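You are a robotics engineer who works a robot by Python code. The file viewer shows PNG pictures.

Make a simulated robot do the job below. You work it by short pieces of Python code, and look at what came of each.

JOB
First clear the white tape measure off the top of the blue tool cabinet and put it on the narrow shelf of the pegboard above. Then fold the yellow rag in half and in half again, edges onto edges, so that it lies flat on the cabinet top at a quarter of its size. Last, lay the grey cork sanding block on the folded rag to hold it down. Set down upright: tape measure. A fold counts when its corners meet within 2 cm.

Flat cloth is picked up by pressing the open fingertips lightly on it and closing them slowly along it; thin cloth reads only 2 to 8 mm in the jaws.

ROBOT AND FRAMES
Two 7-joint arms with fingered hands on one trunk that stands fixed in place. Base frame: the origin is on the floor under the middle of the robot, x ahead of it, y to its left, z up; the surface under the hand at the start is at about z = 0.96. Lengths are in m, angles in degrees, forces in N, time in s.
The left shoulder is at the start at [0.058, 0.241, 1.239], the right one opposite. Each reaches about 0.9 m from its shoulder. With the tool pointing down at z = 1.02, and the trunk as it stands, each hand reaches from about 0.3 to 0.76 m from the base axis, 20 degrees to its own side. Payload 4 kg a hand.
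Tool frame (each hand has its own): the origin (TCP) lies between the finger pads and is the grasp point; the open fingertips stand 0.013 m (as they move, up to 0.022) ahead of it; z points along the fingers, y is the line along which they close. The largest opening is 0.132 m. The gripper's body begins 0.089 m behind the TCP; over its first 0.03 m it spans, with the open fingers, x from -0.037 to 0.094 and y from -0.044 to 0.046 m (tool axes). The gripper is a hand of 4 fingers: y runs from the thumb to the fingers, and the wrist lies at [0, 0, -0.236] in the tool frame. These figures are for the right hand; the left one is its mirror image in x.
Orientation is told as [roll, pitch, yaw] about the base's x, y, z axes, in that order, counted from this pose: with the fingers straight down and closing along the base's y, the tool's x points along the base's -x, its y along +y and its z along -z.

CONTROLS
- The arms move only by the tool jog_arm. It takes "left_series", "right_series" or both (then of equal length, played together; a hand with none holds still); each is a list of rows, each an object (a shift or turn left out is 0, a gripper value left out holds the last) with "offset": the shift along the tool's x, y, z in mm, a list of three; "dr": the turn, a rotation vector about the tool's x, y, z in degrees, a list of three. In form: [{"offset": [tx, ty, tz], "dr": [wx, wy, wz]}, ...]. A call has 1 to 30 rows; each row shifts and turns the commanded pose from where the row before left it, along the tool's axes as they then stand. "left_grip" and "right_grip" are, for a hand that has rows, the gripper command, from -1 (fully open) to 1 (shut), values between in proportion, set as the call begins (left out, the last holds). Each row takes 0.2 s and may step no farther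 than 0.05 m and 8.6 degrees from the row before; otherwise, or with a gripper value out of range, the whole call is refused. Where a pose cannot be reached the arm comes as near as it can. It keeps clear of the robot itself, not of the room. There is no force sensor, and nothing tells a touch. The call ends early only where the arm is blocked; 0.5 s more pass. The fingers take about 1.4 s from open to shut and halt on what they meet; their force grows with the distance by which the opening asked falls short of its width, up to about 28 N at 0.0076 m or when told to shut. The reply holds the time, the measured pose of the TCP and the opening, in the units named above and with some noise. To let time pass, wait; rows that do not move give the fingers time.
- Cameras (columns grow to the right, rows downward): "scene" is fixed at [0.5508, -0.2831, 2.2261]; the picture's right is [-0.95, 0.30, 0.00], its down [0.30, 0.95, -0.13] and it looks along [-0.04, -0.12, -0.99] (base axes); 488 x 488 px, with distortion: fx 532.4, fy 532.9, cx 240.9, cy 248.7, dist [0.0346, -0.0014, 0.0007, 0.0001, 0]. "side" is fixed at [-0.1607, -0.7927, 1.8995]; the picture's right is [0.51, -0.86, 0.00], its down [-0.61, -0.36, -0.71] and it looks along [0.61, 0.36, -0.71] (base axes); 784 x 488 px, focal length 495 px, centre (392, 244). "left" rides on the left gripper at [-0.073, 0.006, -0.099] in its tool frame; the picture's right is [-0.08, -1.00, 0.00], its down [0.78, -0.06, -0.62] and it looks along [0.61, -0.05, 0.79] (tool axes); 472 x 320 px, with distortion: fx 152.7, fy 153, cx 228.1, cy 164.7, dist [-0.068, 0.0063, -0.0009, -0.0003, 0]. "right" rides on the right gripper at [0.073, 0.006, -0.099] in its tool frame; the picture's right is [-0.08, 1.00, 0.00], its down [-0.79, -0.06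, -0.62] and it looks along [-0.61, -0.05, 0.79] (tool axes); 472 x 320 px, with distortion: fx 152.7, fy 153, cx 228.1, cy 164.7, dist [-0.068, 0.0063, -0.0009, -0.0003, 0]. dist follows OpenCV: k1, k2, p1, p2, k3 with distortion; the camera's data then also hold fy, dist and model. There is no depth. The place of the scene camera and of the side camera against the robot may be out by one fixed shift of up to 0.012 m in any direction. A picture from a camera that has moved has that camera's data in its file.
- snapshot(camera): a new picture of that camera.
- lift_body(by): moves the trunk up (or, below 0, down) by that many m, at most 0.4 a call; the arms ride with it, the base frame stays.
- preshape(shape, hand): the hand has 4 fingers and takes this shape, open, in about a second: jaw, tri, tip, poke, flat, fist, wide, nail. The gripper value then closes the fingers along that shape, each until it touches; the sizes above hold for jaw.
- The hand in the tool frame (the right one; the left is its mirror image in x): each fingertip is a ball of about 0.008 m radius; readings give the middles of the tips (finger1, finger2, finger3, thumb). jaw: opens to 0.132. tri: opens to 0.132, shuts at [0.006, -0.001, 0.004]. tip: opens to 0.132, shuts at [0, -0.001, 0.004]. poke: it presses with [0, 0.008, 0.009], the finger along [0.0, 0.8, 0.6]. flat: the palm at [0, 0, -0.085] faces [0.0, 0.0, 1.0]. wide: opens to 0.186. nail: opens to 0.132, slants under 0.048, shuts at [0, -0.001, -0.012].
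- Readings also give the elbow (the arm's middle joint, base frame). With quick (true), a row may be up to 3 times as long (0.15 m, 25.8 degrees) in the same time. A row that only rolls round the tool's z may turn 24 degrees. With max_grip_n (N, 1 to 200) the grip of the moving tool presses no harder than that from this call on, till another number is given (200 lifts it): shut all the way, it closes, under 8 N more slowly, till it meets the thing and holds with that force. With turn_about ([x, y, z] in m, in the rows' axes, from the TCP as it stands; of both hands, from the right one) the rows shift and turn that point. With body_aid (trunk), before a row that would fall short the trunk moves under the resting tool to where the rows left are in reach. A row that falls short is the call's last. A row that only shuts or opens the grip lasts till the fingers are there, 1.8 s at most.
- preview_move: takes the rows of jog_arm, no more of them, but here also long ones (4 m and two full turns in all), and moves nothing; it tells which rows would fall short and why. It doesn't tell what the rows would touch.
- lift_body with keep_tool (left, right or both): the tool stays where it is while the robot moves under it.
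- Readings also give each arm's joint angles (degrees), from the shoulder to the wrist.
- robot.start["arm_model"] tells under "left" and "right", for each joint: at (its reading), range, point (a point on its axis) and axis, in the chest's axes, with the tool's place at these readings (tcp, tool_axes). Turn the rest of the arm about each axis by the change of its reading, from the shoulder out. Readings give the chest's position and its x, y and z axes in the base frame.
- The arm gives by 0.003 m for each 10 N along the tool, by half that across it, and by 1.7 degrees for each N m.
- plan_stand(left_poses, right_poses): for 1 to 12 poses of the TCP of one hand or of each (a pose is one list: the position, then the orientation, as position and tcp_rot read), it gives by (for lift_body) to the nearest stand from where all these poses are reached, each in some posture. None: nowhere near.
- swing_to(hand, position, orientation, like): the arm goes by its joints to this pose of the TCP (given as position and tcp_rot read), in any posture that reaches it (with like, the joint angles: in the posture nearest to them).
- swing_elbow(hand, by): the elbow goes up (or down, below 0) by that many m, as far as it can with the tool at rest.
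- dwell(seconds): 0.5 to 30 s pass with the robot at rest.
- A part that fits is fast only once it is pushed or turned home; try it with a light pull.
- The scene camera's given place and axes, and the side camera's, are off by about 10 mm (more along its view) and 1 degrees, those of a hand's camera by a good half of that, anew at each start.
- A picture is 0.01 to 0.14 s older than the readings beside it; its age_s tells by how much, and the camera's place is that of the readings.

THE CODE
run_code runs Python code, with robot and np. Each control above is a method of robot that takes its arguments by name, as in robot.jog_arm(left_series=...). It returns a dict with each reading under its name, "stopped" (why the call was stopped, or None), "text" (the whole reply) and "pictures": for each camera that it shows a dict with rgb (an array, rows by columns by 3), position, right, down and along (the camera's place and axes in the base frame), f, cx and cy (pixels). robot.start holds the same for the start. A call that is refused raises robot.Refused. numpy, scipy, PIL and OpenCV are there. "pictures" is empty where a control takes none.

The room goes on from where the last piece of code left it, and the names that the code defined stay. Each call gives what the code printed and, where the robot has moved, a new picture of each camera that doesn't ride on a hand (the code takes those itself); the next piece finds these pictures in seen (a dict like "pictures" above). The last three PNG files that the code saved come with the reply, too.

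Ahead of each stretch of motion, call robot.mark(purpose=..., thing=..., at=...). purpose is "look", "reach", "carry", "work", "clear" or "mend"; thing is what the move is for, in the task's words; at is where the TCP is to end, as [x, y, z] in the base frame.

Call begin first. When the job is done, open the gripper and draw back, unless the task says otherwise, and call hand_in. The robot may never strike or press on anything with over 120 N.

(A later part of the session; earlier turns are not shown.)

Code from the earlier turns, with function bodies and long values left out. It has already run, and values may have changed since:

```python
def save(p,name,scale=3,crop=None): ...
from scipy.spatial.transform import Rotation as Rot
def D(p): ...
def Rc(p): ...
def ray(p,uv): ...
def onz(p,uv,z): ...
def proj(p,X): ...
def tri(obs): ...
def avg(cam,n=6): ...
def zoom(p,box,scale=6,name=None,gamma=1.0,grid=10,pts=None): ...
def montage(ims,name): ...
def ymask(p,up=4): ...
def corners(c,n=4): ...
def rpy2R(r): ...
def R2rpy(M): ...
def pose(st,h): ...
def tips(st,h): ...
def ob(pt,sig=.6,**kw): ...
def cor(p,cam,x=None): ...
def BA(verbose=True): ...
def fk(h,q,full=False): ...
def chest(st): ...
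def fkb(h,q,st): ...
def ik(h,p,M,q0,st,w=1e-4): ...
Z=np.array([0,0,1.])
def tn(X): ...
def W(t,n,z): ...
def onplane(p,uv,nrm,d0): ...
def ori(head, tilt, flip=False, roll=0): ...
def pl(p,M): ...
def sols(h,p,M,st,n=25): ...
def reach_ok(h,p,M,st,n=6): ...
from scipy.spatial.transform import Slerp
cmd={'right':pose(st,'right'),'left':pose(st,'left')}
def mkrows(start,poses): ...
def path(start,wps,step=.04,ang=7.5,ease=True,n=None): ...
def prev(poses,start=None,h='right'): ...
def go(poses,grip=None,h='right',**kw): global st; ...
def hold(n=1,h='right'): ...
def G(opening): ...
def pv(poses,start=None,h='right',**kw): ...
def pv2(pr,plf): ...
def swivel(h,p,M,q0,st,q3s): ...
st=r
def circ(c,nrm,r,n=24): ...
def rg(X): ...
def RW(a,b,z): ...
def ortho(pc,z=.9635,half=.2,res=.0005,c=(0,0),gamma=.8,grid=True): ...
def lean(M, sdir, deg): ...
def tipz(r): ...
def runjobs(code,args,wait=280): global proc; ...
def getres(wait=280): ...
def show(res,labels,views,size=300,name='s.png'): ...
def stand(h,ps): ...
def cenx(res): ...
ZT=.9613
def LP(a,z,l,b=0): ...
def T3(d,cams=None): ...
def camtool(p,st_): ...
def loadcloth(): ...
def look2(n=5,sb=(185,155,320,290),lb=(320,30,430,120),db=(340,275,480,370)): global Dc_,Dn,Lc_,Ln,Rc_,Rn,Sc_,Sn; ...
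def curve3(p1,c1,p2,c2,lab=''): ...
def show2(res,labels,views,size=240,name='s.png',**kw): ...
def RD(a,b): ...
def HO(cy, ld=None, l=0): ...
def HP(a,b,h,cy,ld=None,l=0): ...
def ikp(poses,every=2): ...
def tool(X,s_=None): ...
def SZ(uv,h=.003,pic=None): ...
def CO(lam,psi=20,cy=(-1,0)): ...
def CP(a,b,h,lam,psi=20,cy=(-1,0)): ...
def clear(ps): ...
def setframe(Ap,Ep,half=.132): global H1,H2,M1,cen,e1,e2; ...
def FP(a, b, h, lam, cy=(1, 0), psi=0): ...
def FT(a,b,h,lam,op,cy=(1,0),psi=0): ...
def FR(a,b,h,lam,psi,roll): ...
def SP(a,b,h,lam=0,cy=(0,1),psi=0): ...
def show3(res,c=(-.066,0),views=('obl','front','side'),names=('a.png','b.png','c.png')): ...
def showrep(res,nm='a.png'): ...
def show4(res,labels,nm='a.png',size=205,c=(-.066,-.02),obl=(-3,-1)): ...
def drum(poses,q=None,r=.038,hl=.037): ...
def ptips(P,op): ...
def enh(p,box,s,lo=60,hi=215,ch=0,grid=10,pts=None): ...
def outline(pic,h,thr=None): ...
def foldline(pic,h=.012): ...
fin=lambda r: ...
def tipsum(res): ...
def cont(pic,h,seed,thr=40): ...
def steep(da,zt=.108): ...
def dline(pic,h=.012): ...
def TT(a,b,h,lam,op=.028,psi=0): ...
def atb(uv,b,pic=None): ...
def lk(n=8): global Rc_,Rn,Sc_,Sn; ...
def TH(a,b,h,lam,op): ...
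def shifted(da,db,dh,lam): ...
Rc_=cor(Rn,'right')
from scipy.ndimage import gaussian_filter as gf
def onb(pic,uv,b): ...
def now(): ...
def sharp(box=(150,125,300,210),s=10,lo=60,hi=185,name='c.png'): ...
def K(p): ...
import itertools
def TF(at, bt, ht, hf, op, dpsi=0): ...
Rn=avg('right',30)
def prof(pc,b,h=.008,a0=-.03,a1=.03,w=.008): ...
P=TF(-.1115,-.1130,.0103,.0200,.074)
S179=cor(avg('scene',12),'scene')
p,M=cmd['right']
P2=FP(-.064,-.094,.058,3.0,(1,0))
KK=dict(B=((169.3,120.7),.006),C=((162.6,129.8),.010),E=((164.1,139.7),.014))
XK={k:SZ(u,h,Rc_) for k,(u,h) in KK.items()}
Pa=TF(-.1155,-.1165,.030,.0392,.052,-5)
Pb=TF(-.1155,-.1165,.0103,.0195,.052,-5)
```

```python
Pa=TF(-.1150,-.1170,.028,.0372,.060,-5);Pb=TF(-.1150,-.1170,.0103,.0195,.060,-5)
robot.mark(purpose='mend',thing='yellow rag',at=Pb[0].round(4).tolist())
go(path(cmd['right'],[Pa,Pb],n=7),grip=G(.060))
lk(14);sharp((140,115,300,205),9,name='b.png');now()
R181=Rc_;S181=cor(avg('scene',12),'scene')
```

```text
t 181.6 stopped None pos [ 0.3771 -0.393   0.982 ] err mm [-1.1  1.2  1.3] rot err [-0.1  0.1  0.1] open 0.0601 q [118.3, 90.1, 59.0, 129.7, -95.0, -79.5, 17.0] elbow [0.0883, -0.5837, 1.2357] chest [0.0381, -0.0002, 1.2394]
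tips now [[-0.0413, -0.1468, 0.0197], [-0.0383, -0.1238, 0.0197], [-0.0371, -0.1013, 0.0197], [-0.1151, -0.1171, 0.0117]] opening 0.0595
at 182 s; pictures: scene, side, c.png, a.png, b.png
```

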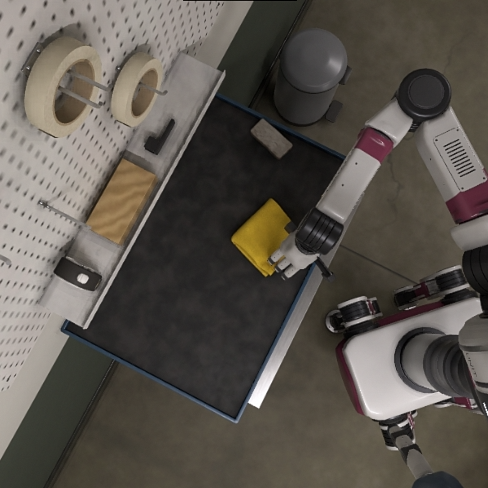

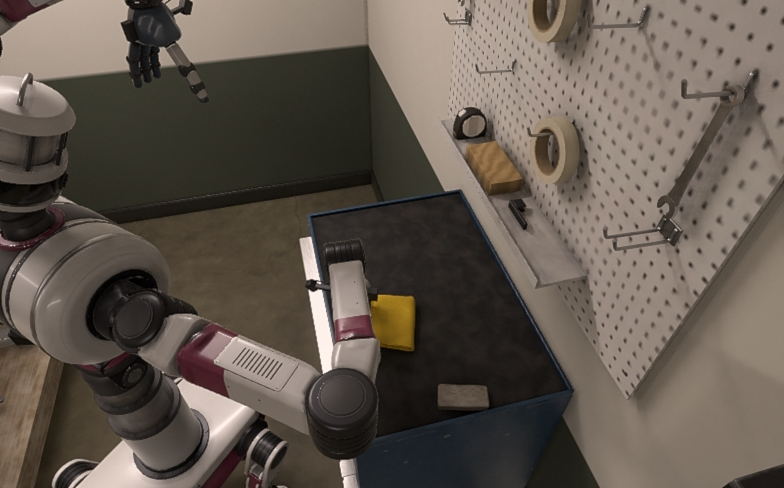

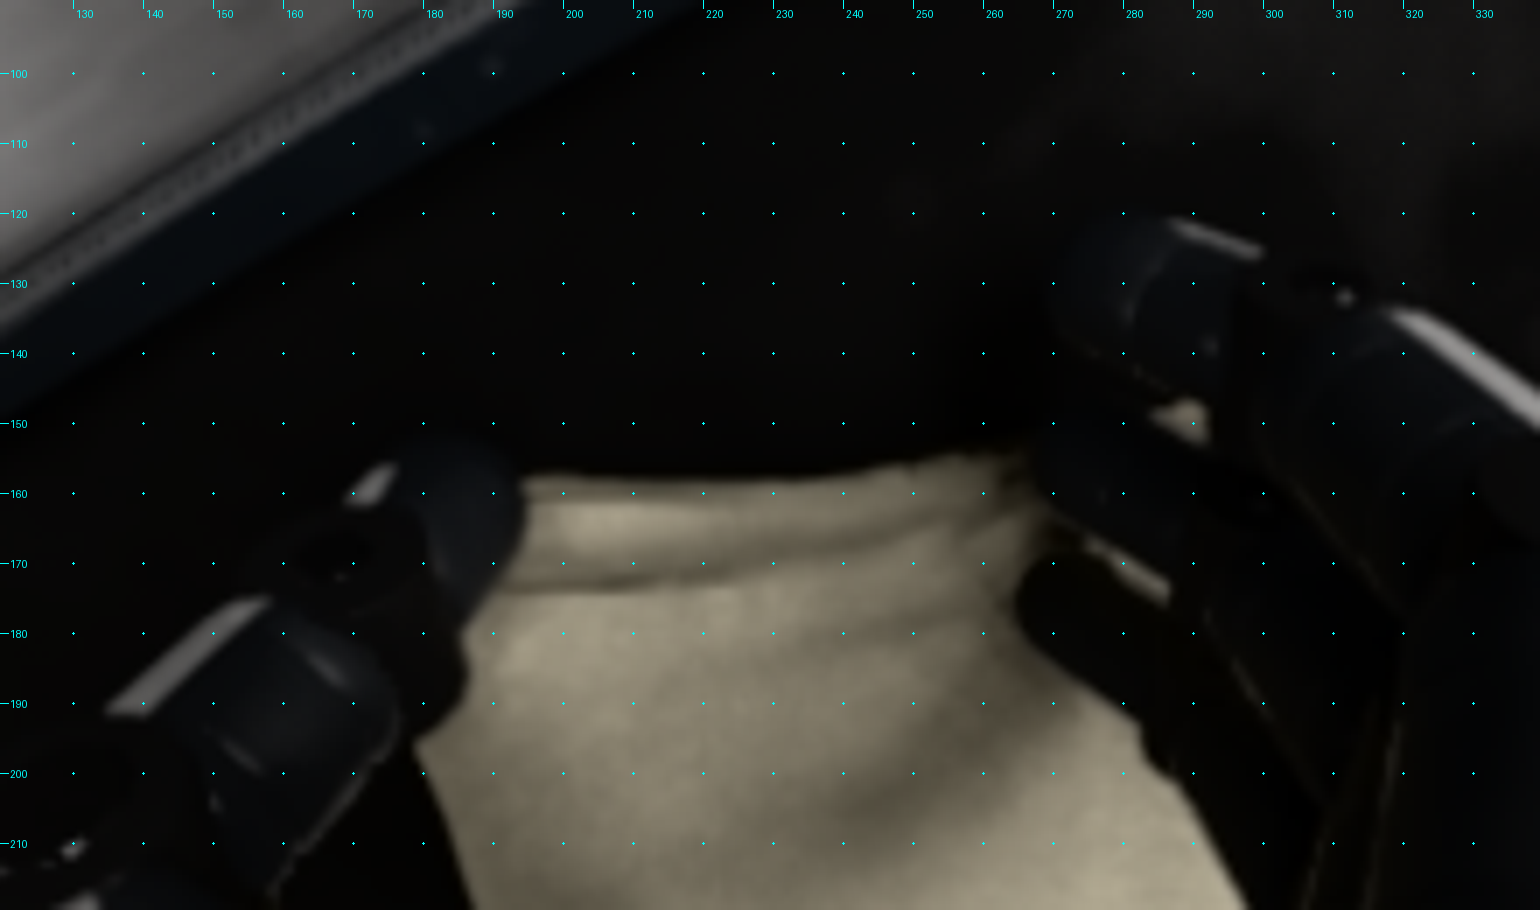

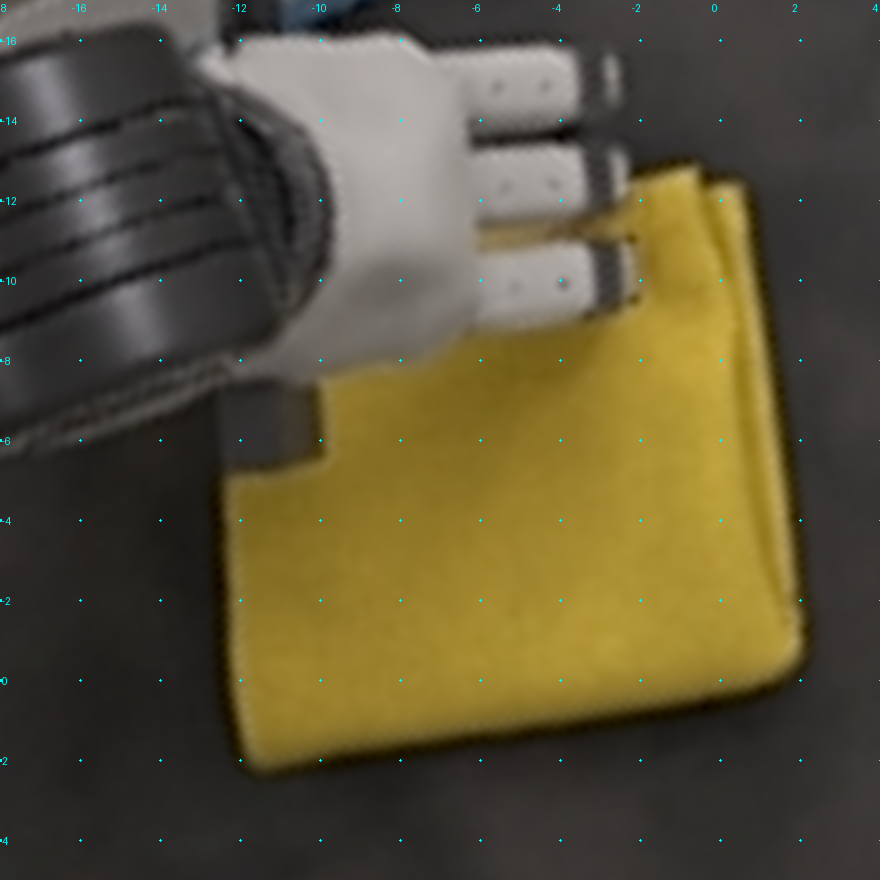

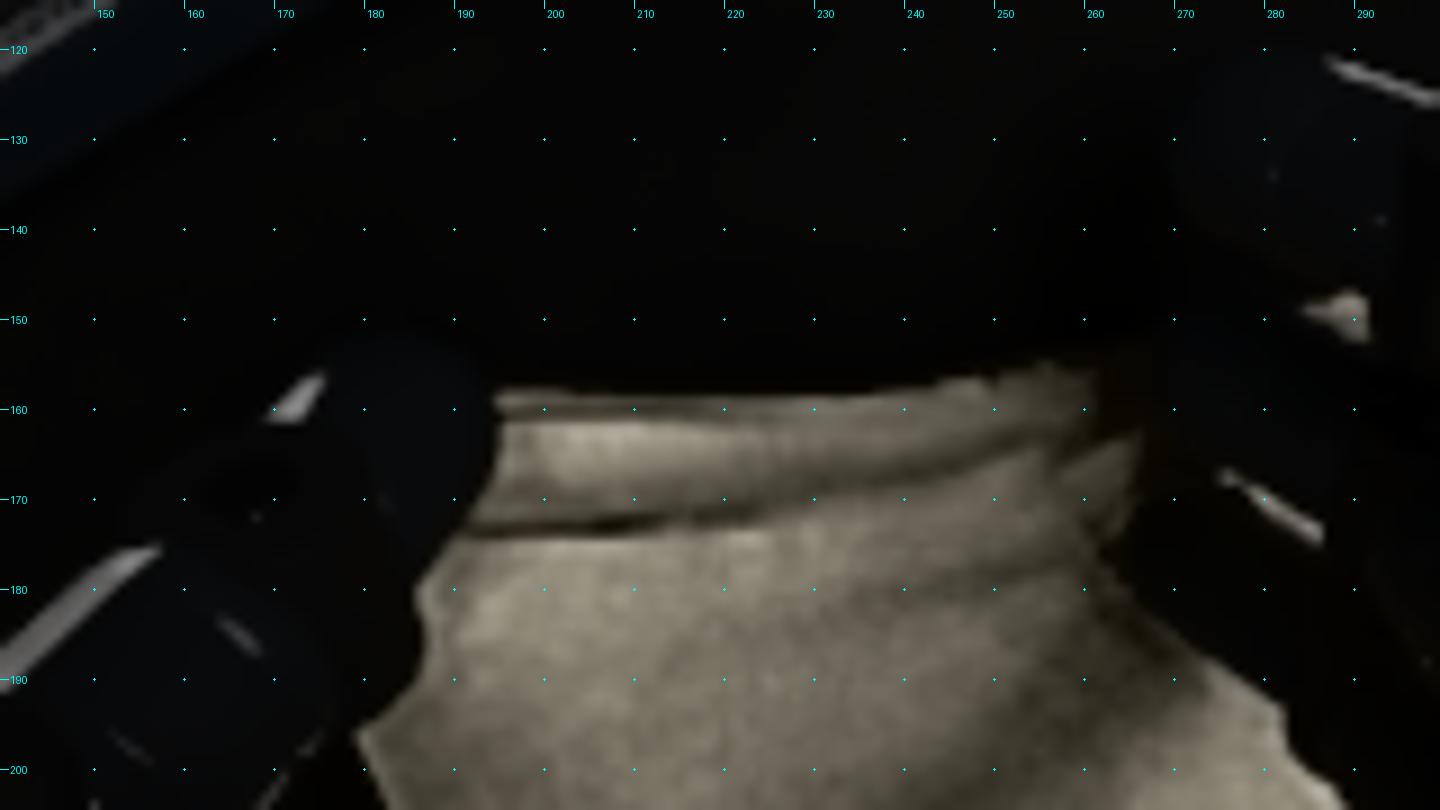

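```python
print('outer edge',[SZ(u,.013,R181)[:2].tolist() for u in [(193,174),(210,173.5),(230,171)]],'open edge',[SZ(u,.015,R181)[:2].tolist() for u in [(179.3,196.5),(187.5,218)]],'lower',[SZ(u,.004,R181)[:2].tolist() for u in [(196,158),(215,158.7),(235,158.3)]])
P=TF(-.1150,-.1170,.0095,.0195,.070,-5)
robot.mark(purpose='mend',thing='yellow rag',at=P[0].round(4).tolist())
go(path(cmd['right'],[P],n=1,ease=False),grip=G(.070))
lk(14);sharp((140,115,300,205),9,name='b.png');now()
R182=Rc_;S182=cor(avg('scene',12),'scene')
for nm,S in [('181',S181),('182',S182)]:
  for b in (-.112,-.09,-.06):
    aa,v=prof(S,b);d=np.gradient(gf(v,1.5));e=aa[np.argmin(d)]
    m=(aa<e-.003)&(aa>e-.013);print(nm,b,'outer silhouette',e.round(4),'groove',aa[m][np.argmin(v[m])].round(4))
```

```text
outer edge [[-0.1092, -0.1066], [-0.0943, -0.1057], [-0.0762, -0.1069]] open edge [[-0.1254, -0.0812], [-0.123, -0.0448]] lower [[-0.1057, -0.1173], [-0.0889, -0.1152], [-0.0704, -0.1142]]
t 182.3 stopped None pos [ 0.3822 -0.3898  0.9821] err mm [-0.6  2.5  1.8] rot err [-0.  -0.2  0.1] open 0.0719 q [118.2, 88.9, 58.9, 129.2, -94.8, -79.1, 17.5] elbow [0.0922, -0.5833, 1.2397] chest [0.038, -0.0002, 1.2394]
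tips now [[-0.0315, -0.1479, 0.0197], [-0.0294, -0.1251, 0.0197], [-0.0273, -0.1024, 0.0197], [-0.117, -0.1177, 0.0097]] opening 0.0704
181 -0.112 outer silhouette 0.0065 groove -0.0005
181 -0.09 outer silhouette 0.01 groove 0.0045
181 -0.06 outer silhouette 0.0145 groove 0.007
182 -0.112 outer silhouette 0.0085 groove 0.0035
182 -0.09 outer silhouette 0.0115 groove 0.0085
182 -0.06 outer silhouette 0.0155 groove 0.0085
at 182 s; pictures: scene, side, c.png, a.png, b.png
```

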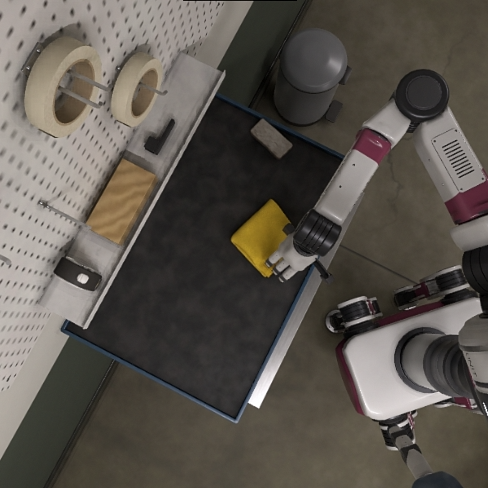

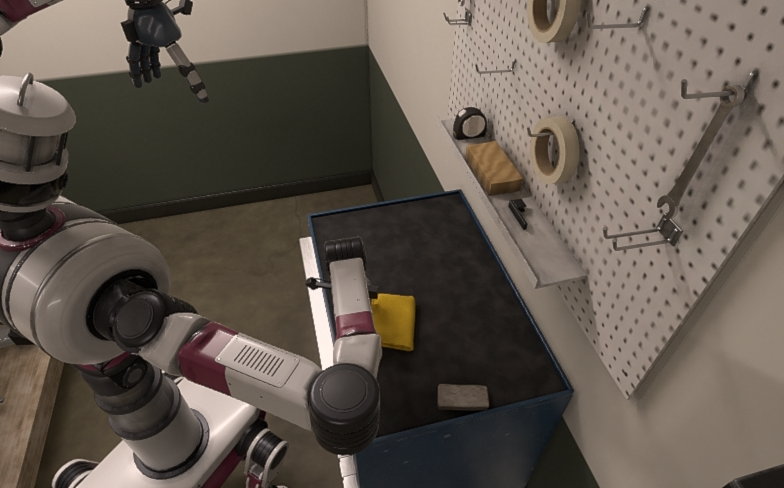

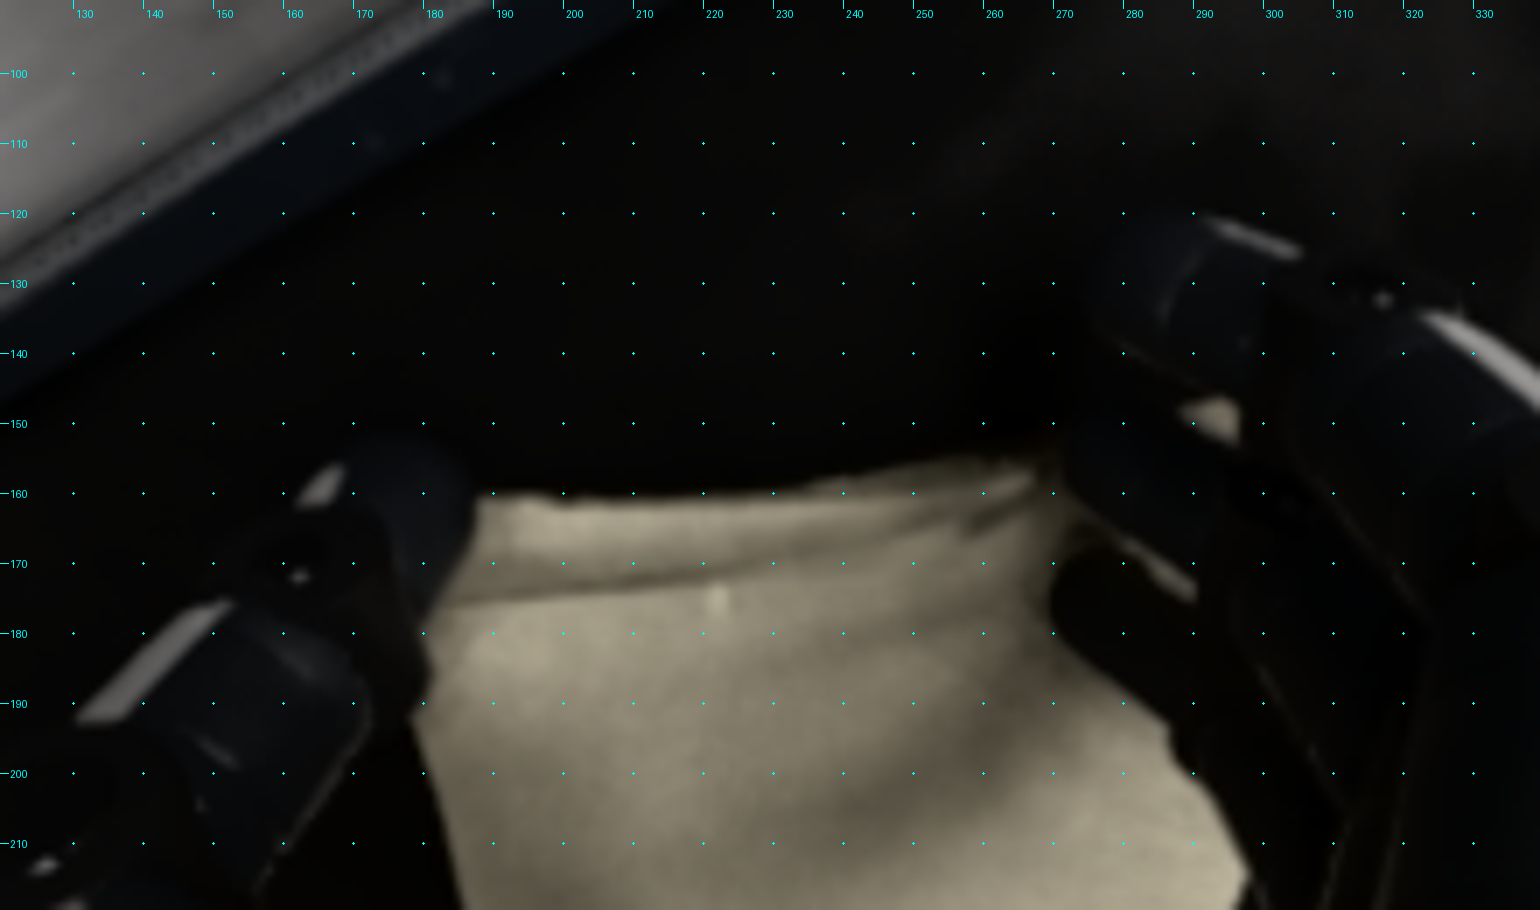

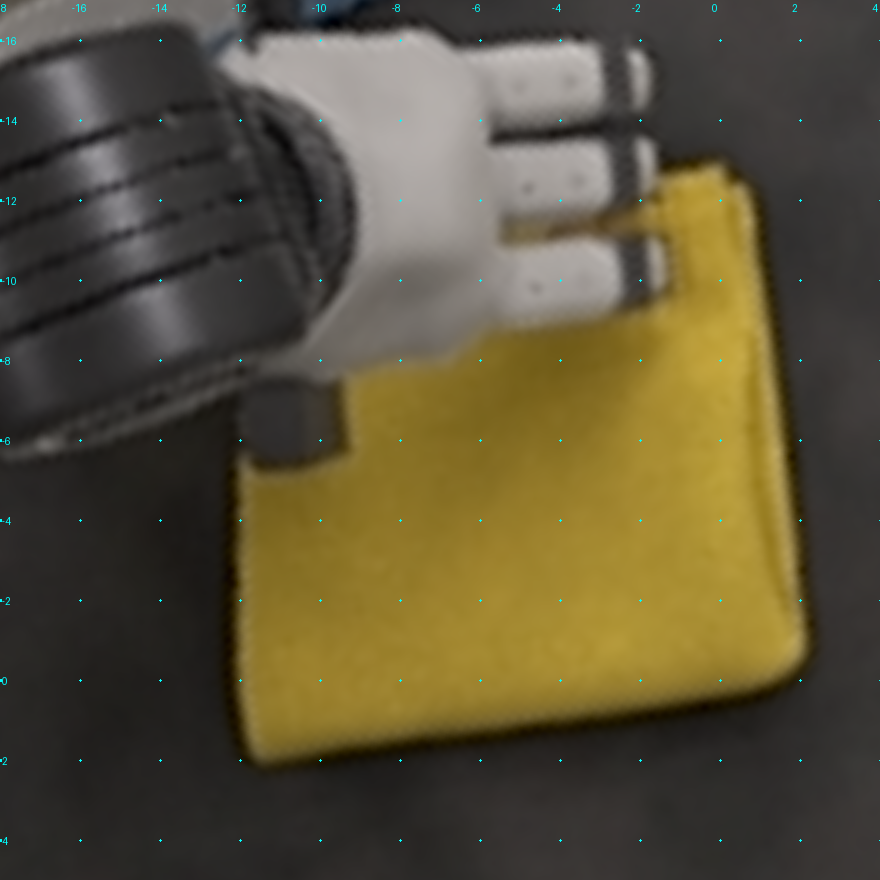

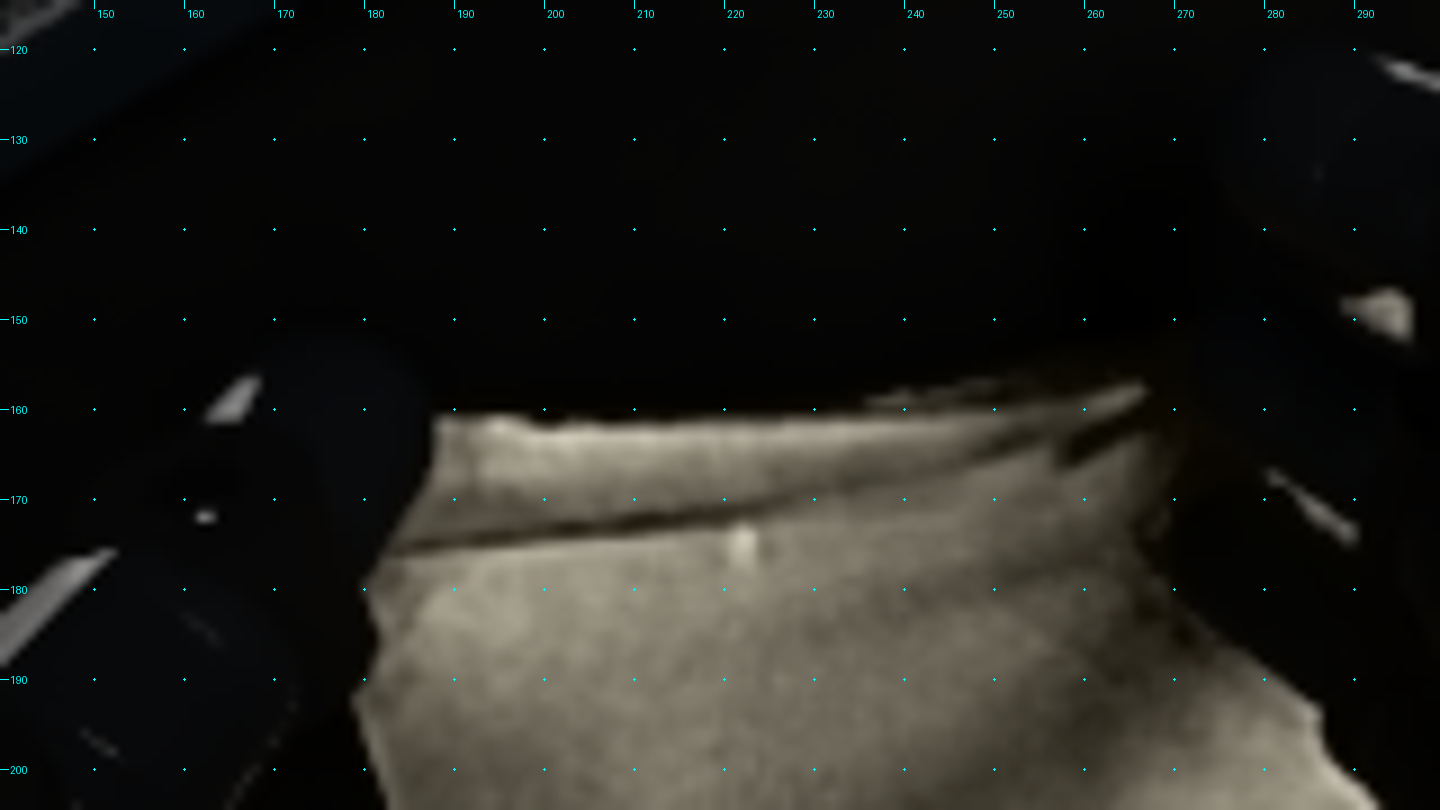

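```python
print('outer edge',[SZ(u,.013,R182)[:2].tolist() for u in [(185,176),(205,174),(225,171.5)]],'open edge',[SZ(u,.015,R182)[:2].tolist() for u in [(178.7,192.5),(185.8,218)]],'lower',[SZ(u,.004,R182)[:2].tolist() for u in [(190,161),(210,161.3),(235,159)]])
p,M=cmd['right']
P2=FP(-.064,-.094,.058,3.0,(1,0))
robot.mark(purpose='clear',thing='yellow rag',at=P2[0].round(4).tolist())
go(path(cmd['right'],[(p+[0,0,.024],M),P2],n=5))
lk(20);sharp((150,100,210,150),20,name='b.png');now()
```

```text
outer edge [[-0.1144, -0.1035], [-0.0962, -0.1041], [-0.0777, -0.1053]] open edge [[-0.1232, -0.0848], [-0.1232, -0.0418]] lower [[-0.1091, -0.1134], [-0.0908, -0.1116], [-0.0671, -0.1123]]
t 183.8 stopped None pos [ 0.3986 -0.4155  1.021 ] err mm [-0.1 -0.3  1.7] rot err [ 0.2  0.2 -0.1] open 0.0703 q [121.9, 85.2, 61.5, 121.9, -88.0, -87.3, 18.3] elbow [0.1116, -0.5808, 1.2545] chest [0.0381, -0.0004, 1.2394]
tips now [[-0.0215, -0.1173, 0.0557], [-0.0216, -0.0942, 0.0557], [-0.0204, -0.0717, 0.0547], [-0.1089, -0.0941, 0.0517]] opening 0.0694
at 184 s; pictures: scene, side, c.png, a.png, b.png
```

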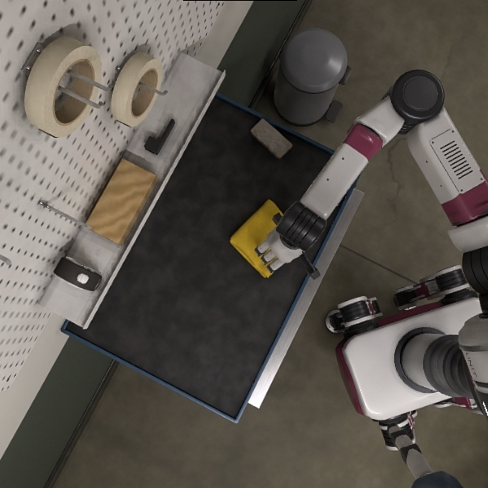

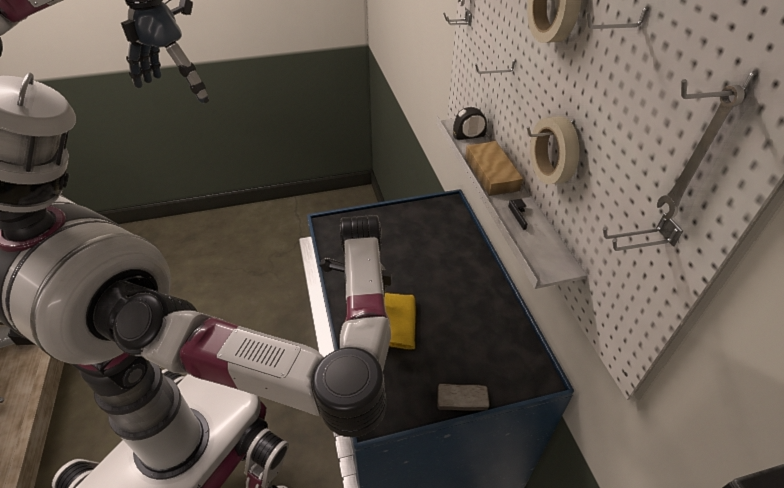

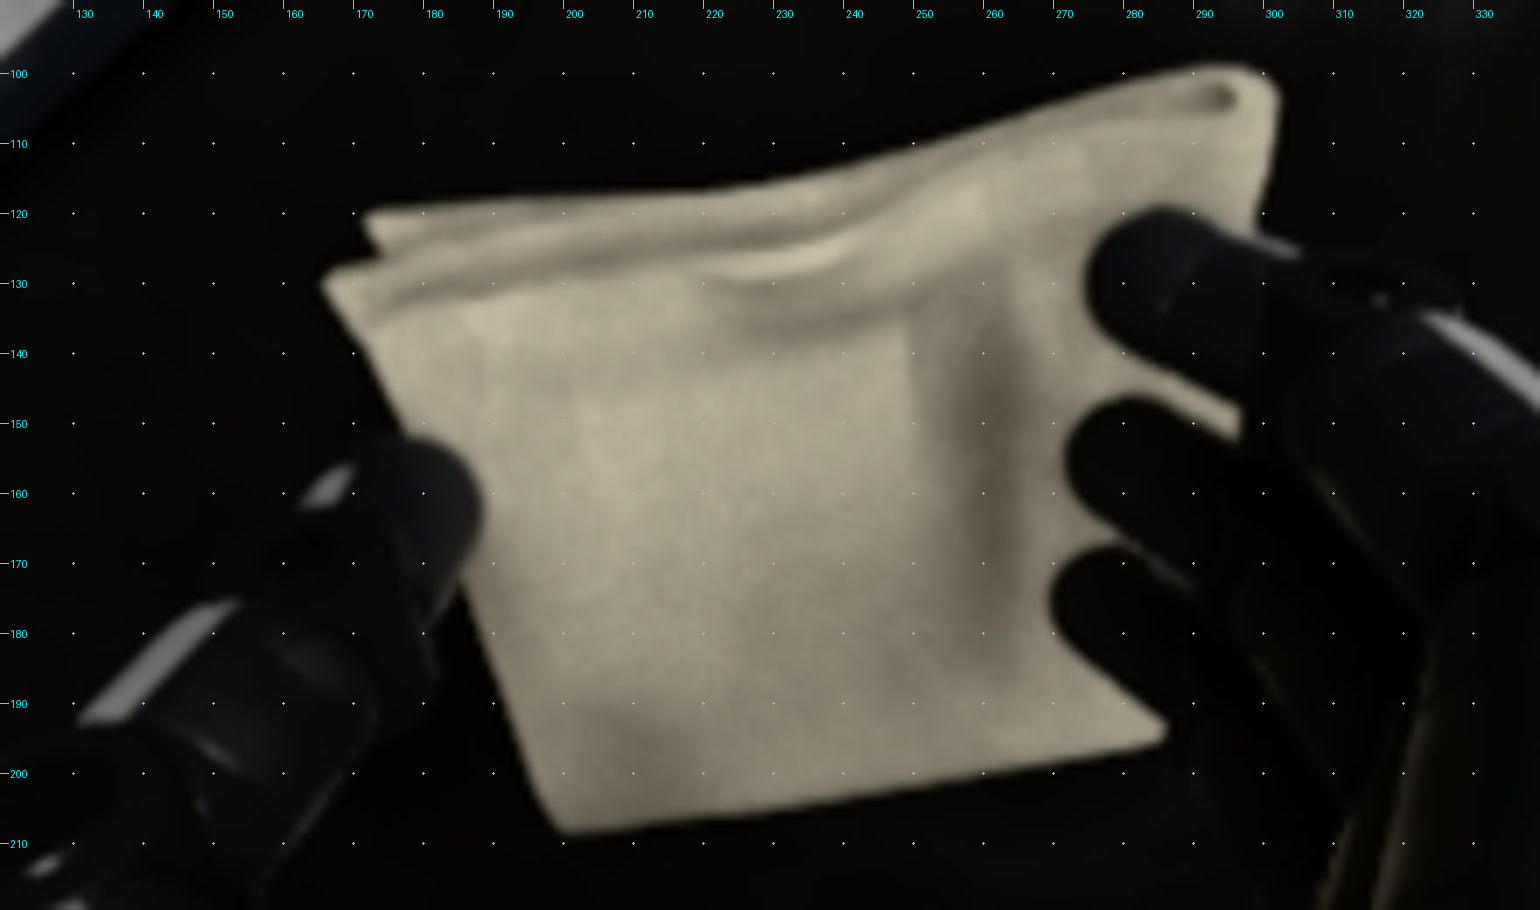

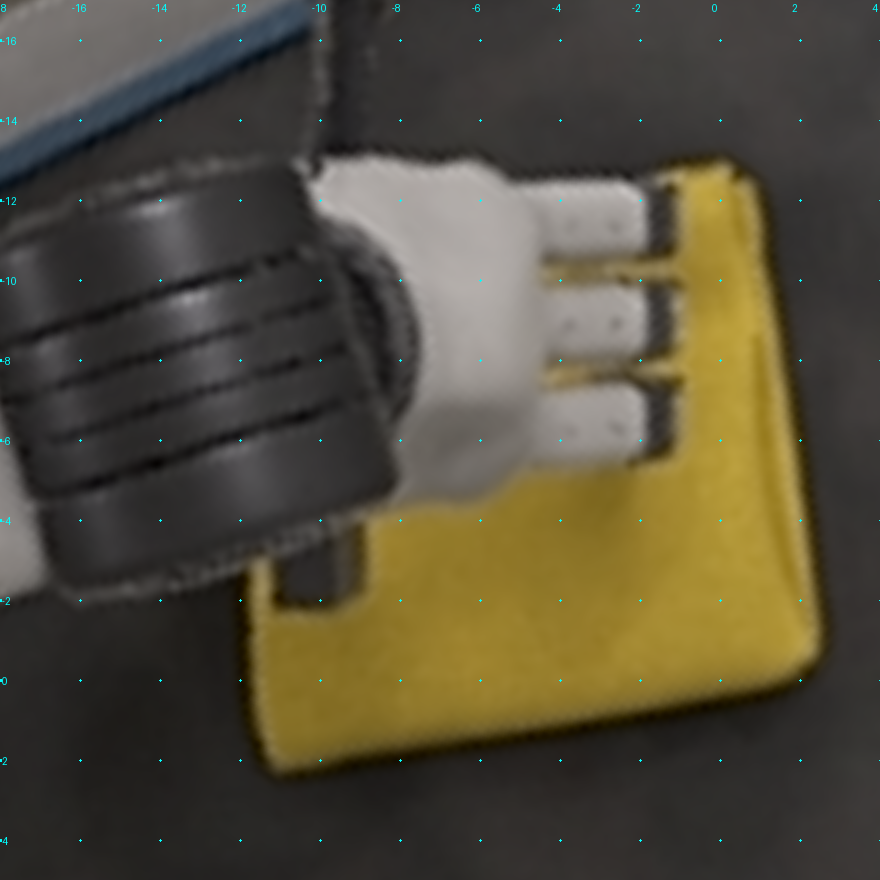

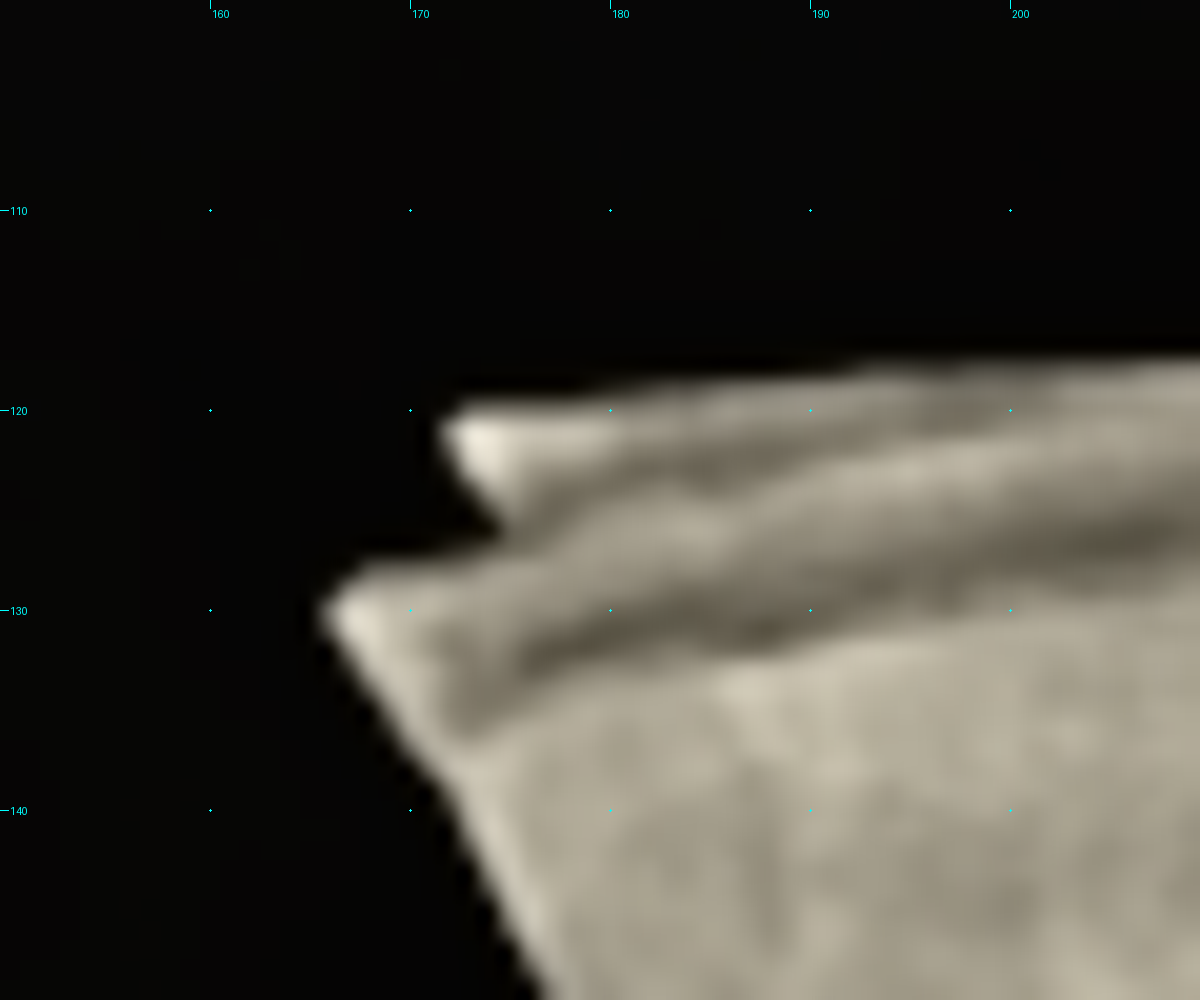

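```python
R184=Rc_
KK=dict(B=((172.1,120.7),.006),C=((165.9,129.8),.010),A=((167.3,128.3),.002),E=((171.7,136.5),.014))
XK={k:SZ(u,h,Rc_) for k,(u,h) in KK.items()};print(XK)
for a_,b_ in itertools.combinations('ABCE',2):print(a_,b_,np.linalg.norm(XK[a_]-XK[b_]).round(4),np.linalg.norm((XK[a_]-XK[b_])[:2]).round(4))
print('F',SZ((301,102),.004,Rc_),SZ((300,103),.013,Rc_),'fold ends',SZ((200,208),.012,Rc_))
S184=cor(avg('scene',14),'scene');D184=cor(avg('side',14),'side')
montage([zoom(S184,(240,105,305,170),12,gamma=.7,grid=5),zoom(D184,(428,370,498,425),11,gamma=.7,grid=5)],'a.png')
zoom(Rn,(0,0,472,320),3,'c.png',gamma=.7,grid=20)
print(Rot.from_matrix(cmd['right'][1]).as_euler('xyz',degrees=True),st['right_tcp_rot'])
```

```text
{'B': array([-0.1203, -0.1142,  0.006 ]), 'C': array([-0.128 , -0.1069,  0.01  ]), 'A': array([-0.1292, -0.1051,  0.002 ]), 'E': array([-0.1228, -0.1007,  0.014 ])}
A B 0.0133 0.0127
A C 0.0083 0.0022
A E 0.0143 0.0078
B C 0.0113 0.0106
B E 0.0159 0.0137
C E 0.009 0.0081
F [ 0.0114 -0.1206  0.004 ] [ 0.0059 -0.1225  0.013 ] fold ends [-0.1171  0.0222  0.012 ]
[177.           0.         107.94979209] [2.9, 0.2, -72.2]
at 184 s; pictures: a.png, c.png
```

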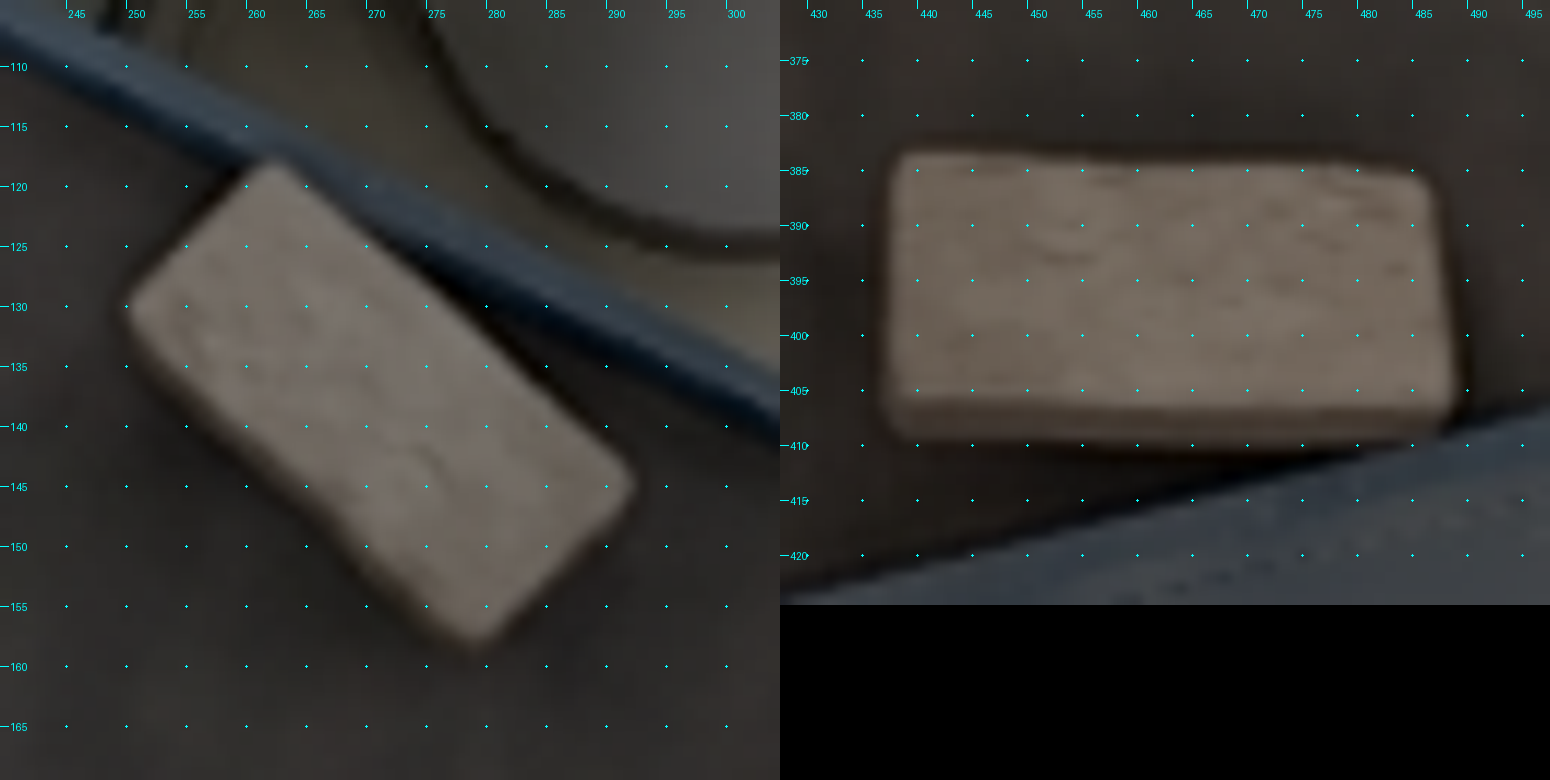

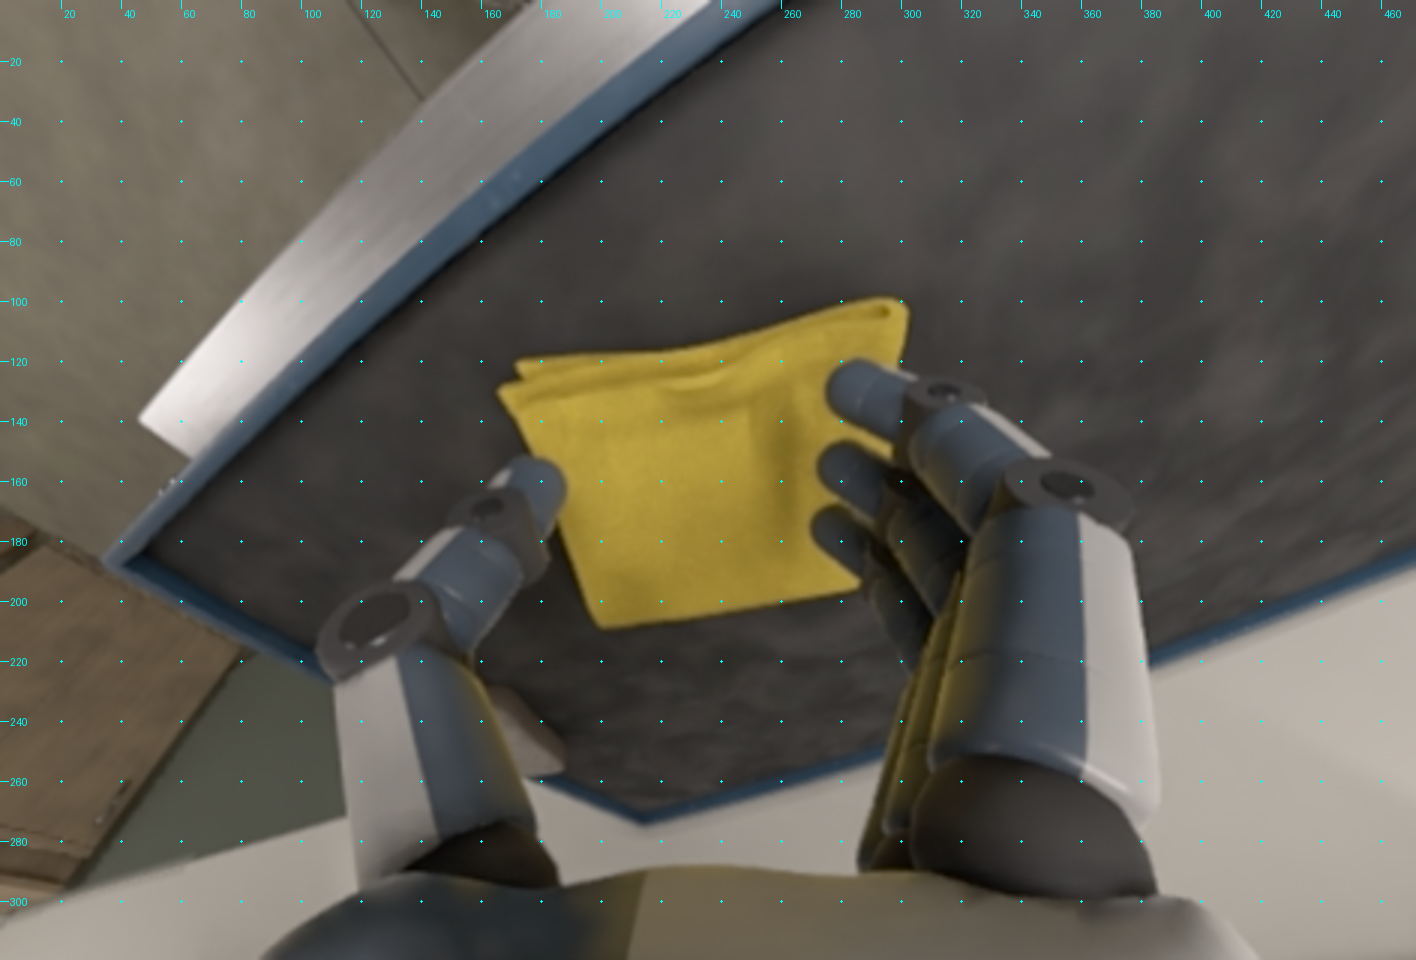

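```python
cs=dict(n_out=[(292.6,145),(437.2,406.0)],n_in=[(279.3,158.3),(438.0,382.8)],f_in=[(249.7,130),(486.8,385.0)],f_out=[(262.2,116.8),(489.2,406.8)])
XB={}
for k,(u,v) in cs.items():
    X,e=tri([(S184,u),(D184,v)]);XB[k]=X;print(k,X.round(4),'h',(X[2]-ZT).round(4),e)
for h in (.015,.02):
    Q=np.array([onz(S184,cs[k][0],ZT+h) for k in cs]);print(h,Q[:,:2].round(4).tolist(),Q.mean(0).round(4))
    Q2=np.array([onz(D184,cs[k][1],ZT+h) for k in cs]);print(h,'side',Q2[:,:2].round(4).tolist(),Q2.mean(0).round(4))
# bottom edge of the outer side face in the side view against its top edge
top=onz(D184,(462,406.6),XB['n_out'][2]*.5+XB['f_out'][2]*.5)
for dz in (.012,.015,.018,.021,.025):print(dz,proj(D184,np.array([top-[0,0,dz]])).round(2))
# rim
rimS=[(245,111.3),(255,116.2),(285,130.0),(300,137.0)]
print('rim inner top (scene)',[onz(S184,u,ZT+.007)[:2].round(4).tolist() for u in rimS])
print('rim inner top (side)',[onz(D184,u,ZT+.007)[:2].round(4).tolist() for u in [(430,423),(450,418.3),(470,413.3),(495,407.2)]])
montage([enh(S184,(240,105,305,170),12,lo=5,hi=110,ch=2,grid=5),enh(D184,(428,370,498,432),11,lo=5,hi=100,ch=2,grid=5)],'a.png')
```

```text
n_out [ 0.2919 -0.6479  0.9737] h 0.0124 [[0.2, 0.2], [0.3, -0.0]]
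n_in [ 0.3347 -0.6261  0.9786] h 0.0173 [[-0.3, -0.2], [-0.4, 0.0]]
f_in [ 0.3809 -0.7145  0.979 ] h 0.0177 [[-0.2, -0.2], [-0.3, 0.0]]
f_out [ 0.341  -0.7374  0.9765] h 0.0152 [[-0.0, -0.0], [-0.1, 0.0]]
0.015 [[0.2927, -0.6477], [0.3339, -0.626], [0.3802, -0.7148], [0.3409, -0.7373]] [ 0.3369 -0.6815  0.9763]
0.015 side [[0.2903, -0.6479], [0.3365, -0.6264], [0.3828, -0.7148], [0.3412, -0.7375]] [ 0.3377 -0.6816  0.9763]
0.02 [[0.2938, -0.6463], [0.3348, -0.6247], [0.3809, -0.7131], [0.3418, -0.7355]] [ 0.3378 -0.6799  0.9813]
0.02 side [[0.2879, -0.6488], [0.3338, -0.6274], [0.3799, -0.7153], [0.3385, -0.7378]] [ 0.335  -0.6823  0.9813]
0.012 [[461.4  409.41]]
0.015 [[461.25 410.11]]
0.018 [[461.1 410.8]]
0.021 [[460.95 411.49]]
0.025 [[460.75 412.4 ]]
rim inner top (scene) [[0.3754, -0.7661], [0.3558, -0.7469], [0.2967, -0.6915], [0.2674, -0.6636]]
rim inner top (side) [[0.2555, -0.6504], [0.284, -0.6799], [0.3134, -0.7095], [0.3505, -0.7472]]
at 184 s; pictures: a.png
```

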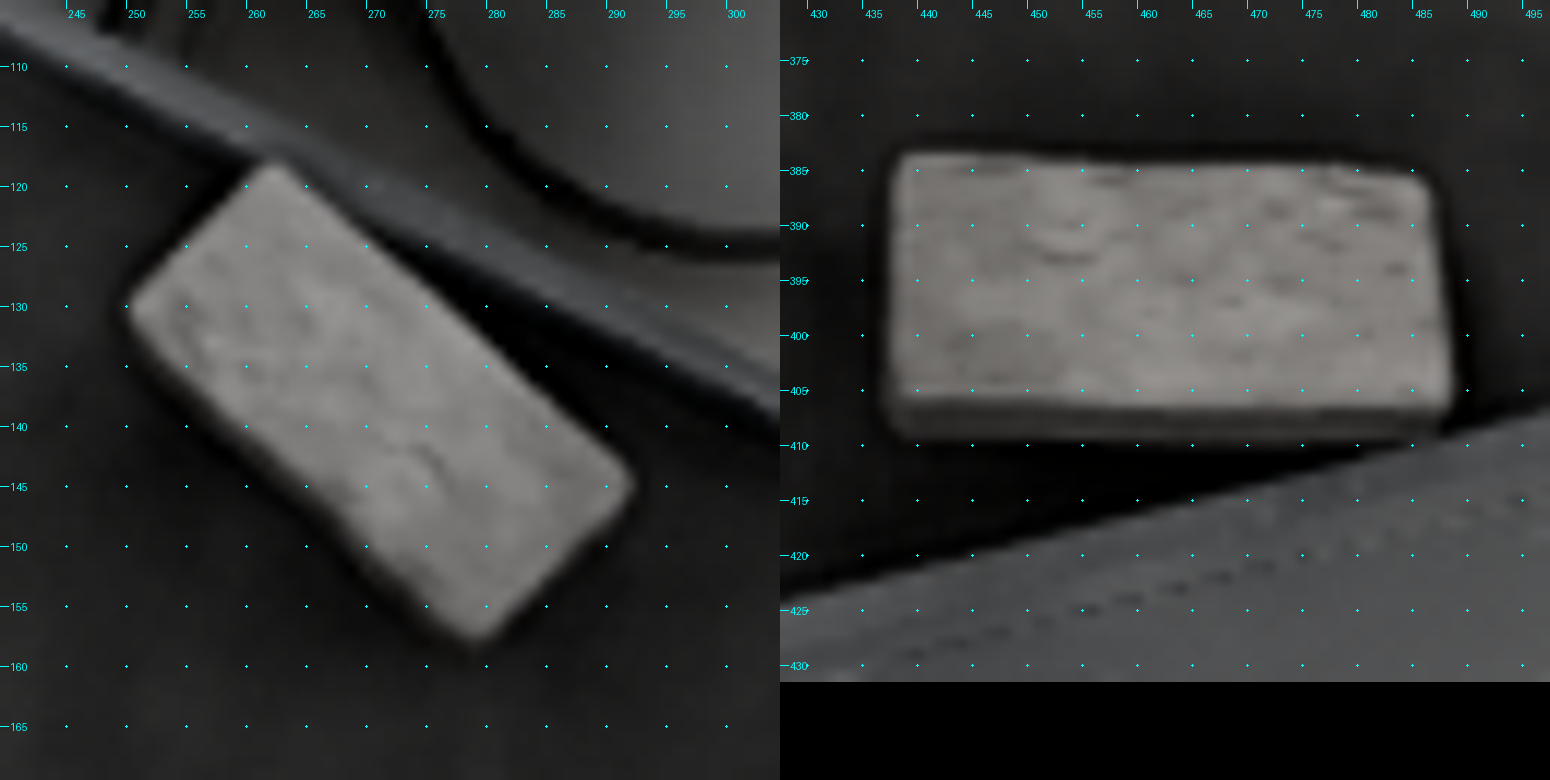

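```python
bc=np.array([.3372,-.6815,0]);hb=-62.0;ub=np.array([np.cos(np.radians(hb)),np.sin(np.radians(hb)),0]);vb=np.cross(Z,ub)
Mb=ori(hb,0);print(Mb[:,1],vb)
gp=bc-.020*ub+.001*vb
pre=(gp+[0,0,ZT+.052],Mb)
p,M=cmd['right']
mid=((p+pre[0])/2*[1,1,0]+[0,0,ZT+.085],Slerp([0,1],Rot.from_matrix([M,Mb]))(.5).as_matrix())
W=path(cmd['right'],[mid,pre],step=.042)
print(len(W),pv(W+[(gp+[0,0,ZT+.015],Mb)]),drum(W)[0])
robot.mark(purpose='reach',thing='grey cork sanding block',at=(gp+[0,0,ZT+.015]).round(4).tolist())
go(W,grip=G(.058),max_grip_n=200)
avg('right',1);Rn=avg('right',10);Rc_=cor(Rn,'right');zoom(Rn,(120,70,340,250),6,'c.png',gamma=.6,grid=10)
S186=cor(avg('scene',14),'scene');ortho(S186,z=.974,half=.1,res=.00022,c=(-.052,-.055)).save('a.png')
```

```text
[ 0.88294759  0.46947156 -0.        ] [ 0.88294759  0.46947156 -0.        ]
9 every row is in reach [0.207 0.189 0.169 0.149 0.13  0.112 0.094 0.081 0.075]
t 186.0 stopped None pos [ 0.3289 -0.6626  1.0144] err mm [0.2 0.8 1.1] rot err [ 0.2  0.  -0.2] open 0.0575 q [121.7, 102.3, 68.8, 92.3, -95.7, -98.3, -37.1] elbow [0.0242, -0.5821, 1.2073] chest [0.0377, 0.0003, 1.2403]
at 186 s; pictures: scene, side, c.png, a.png
```

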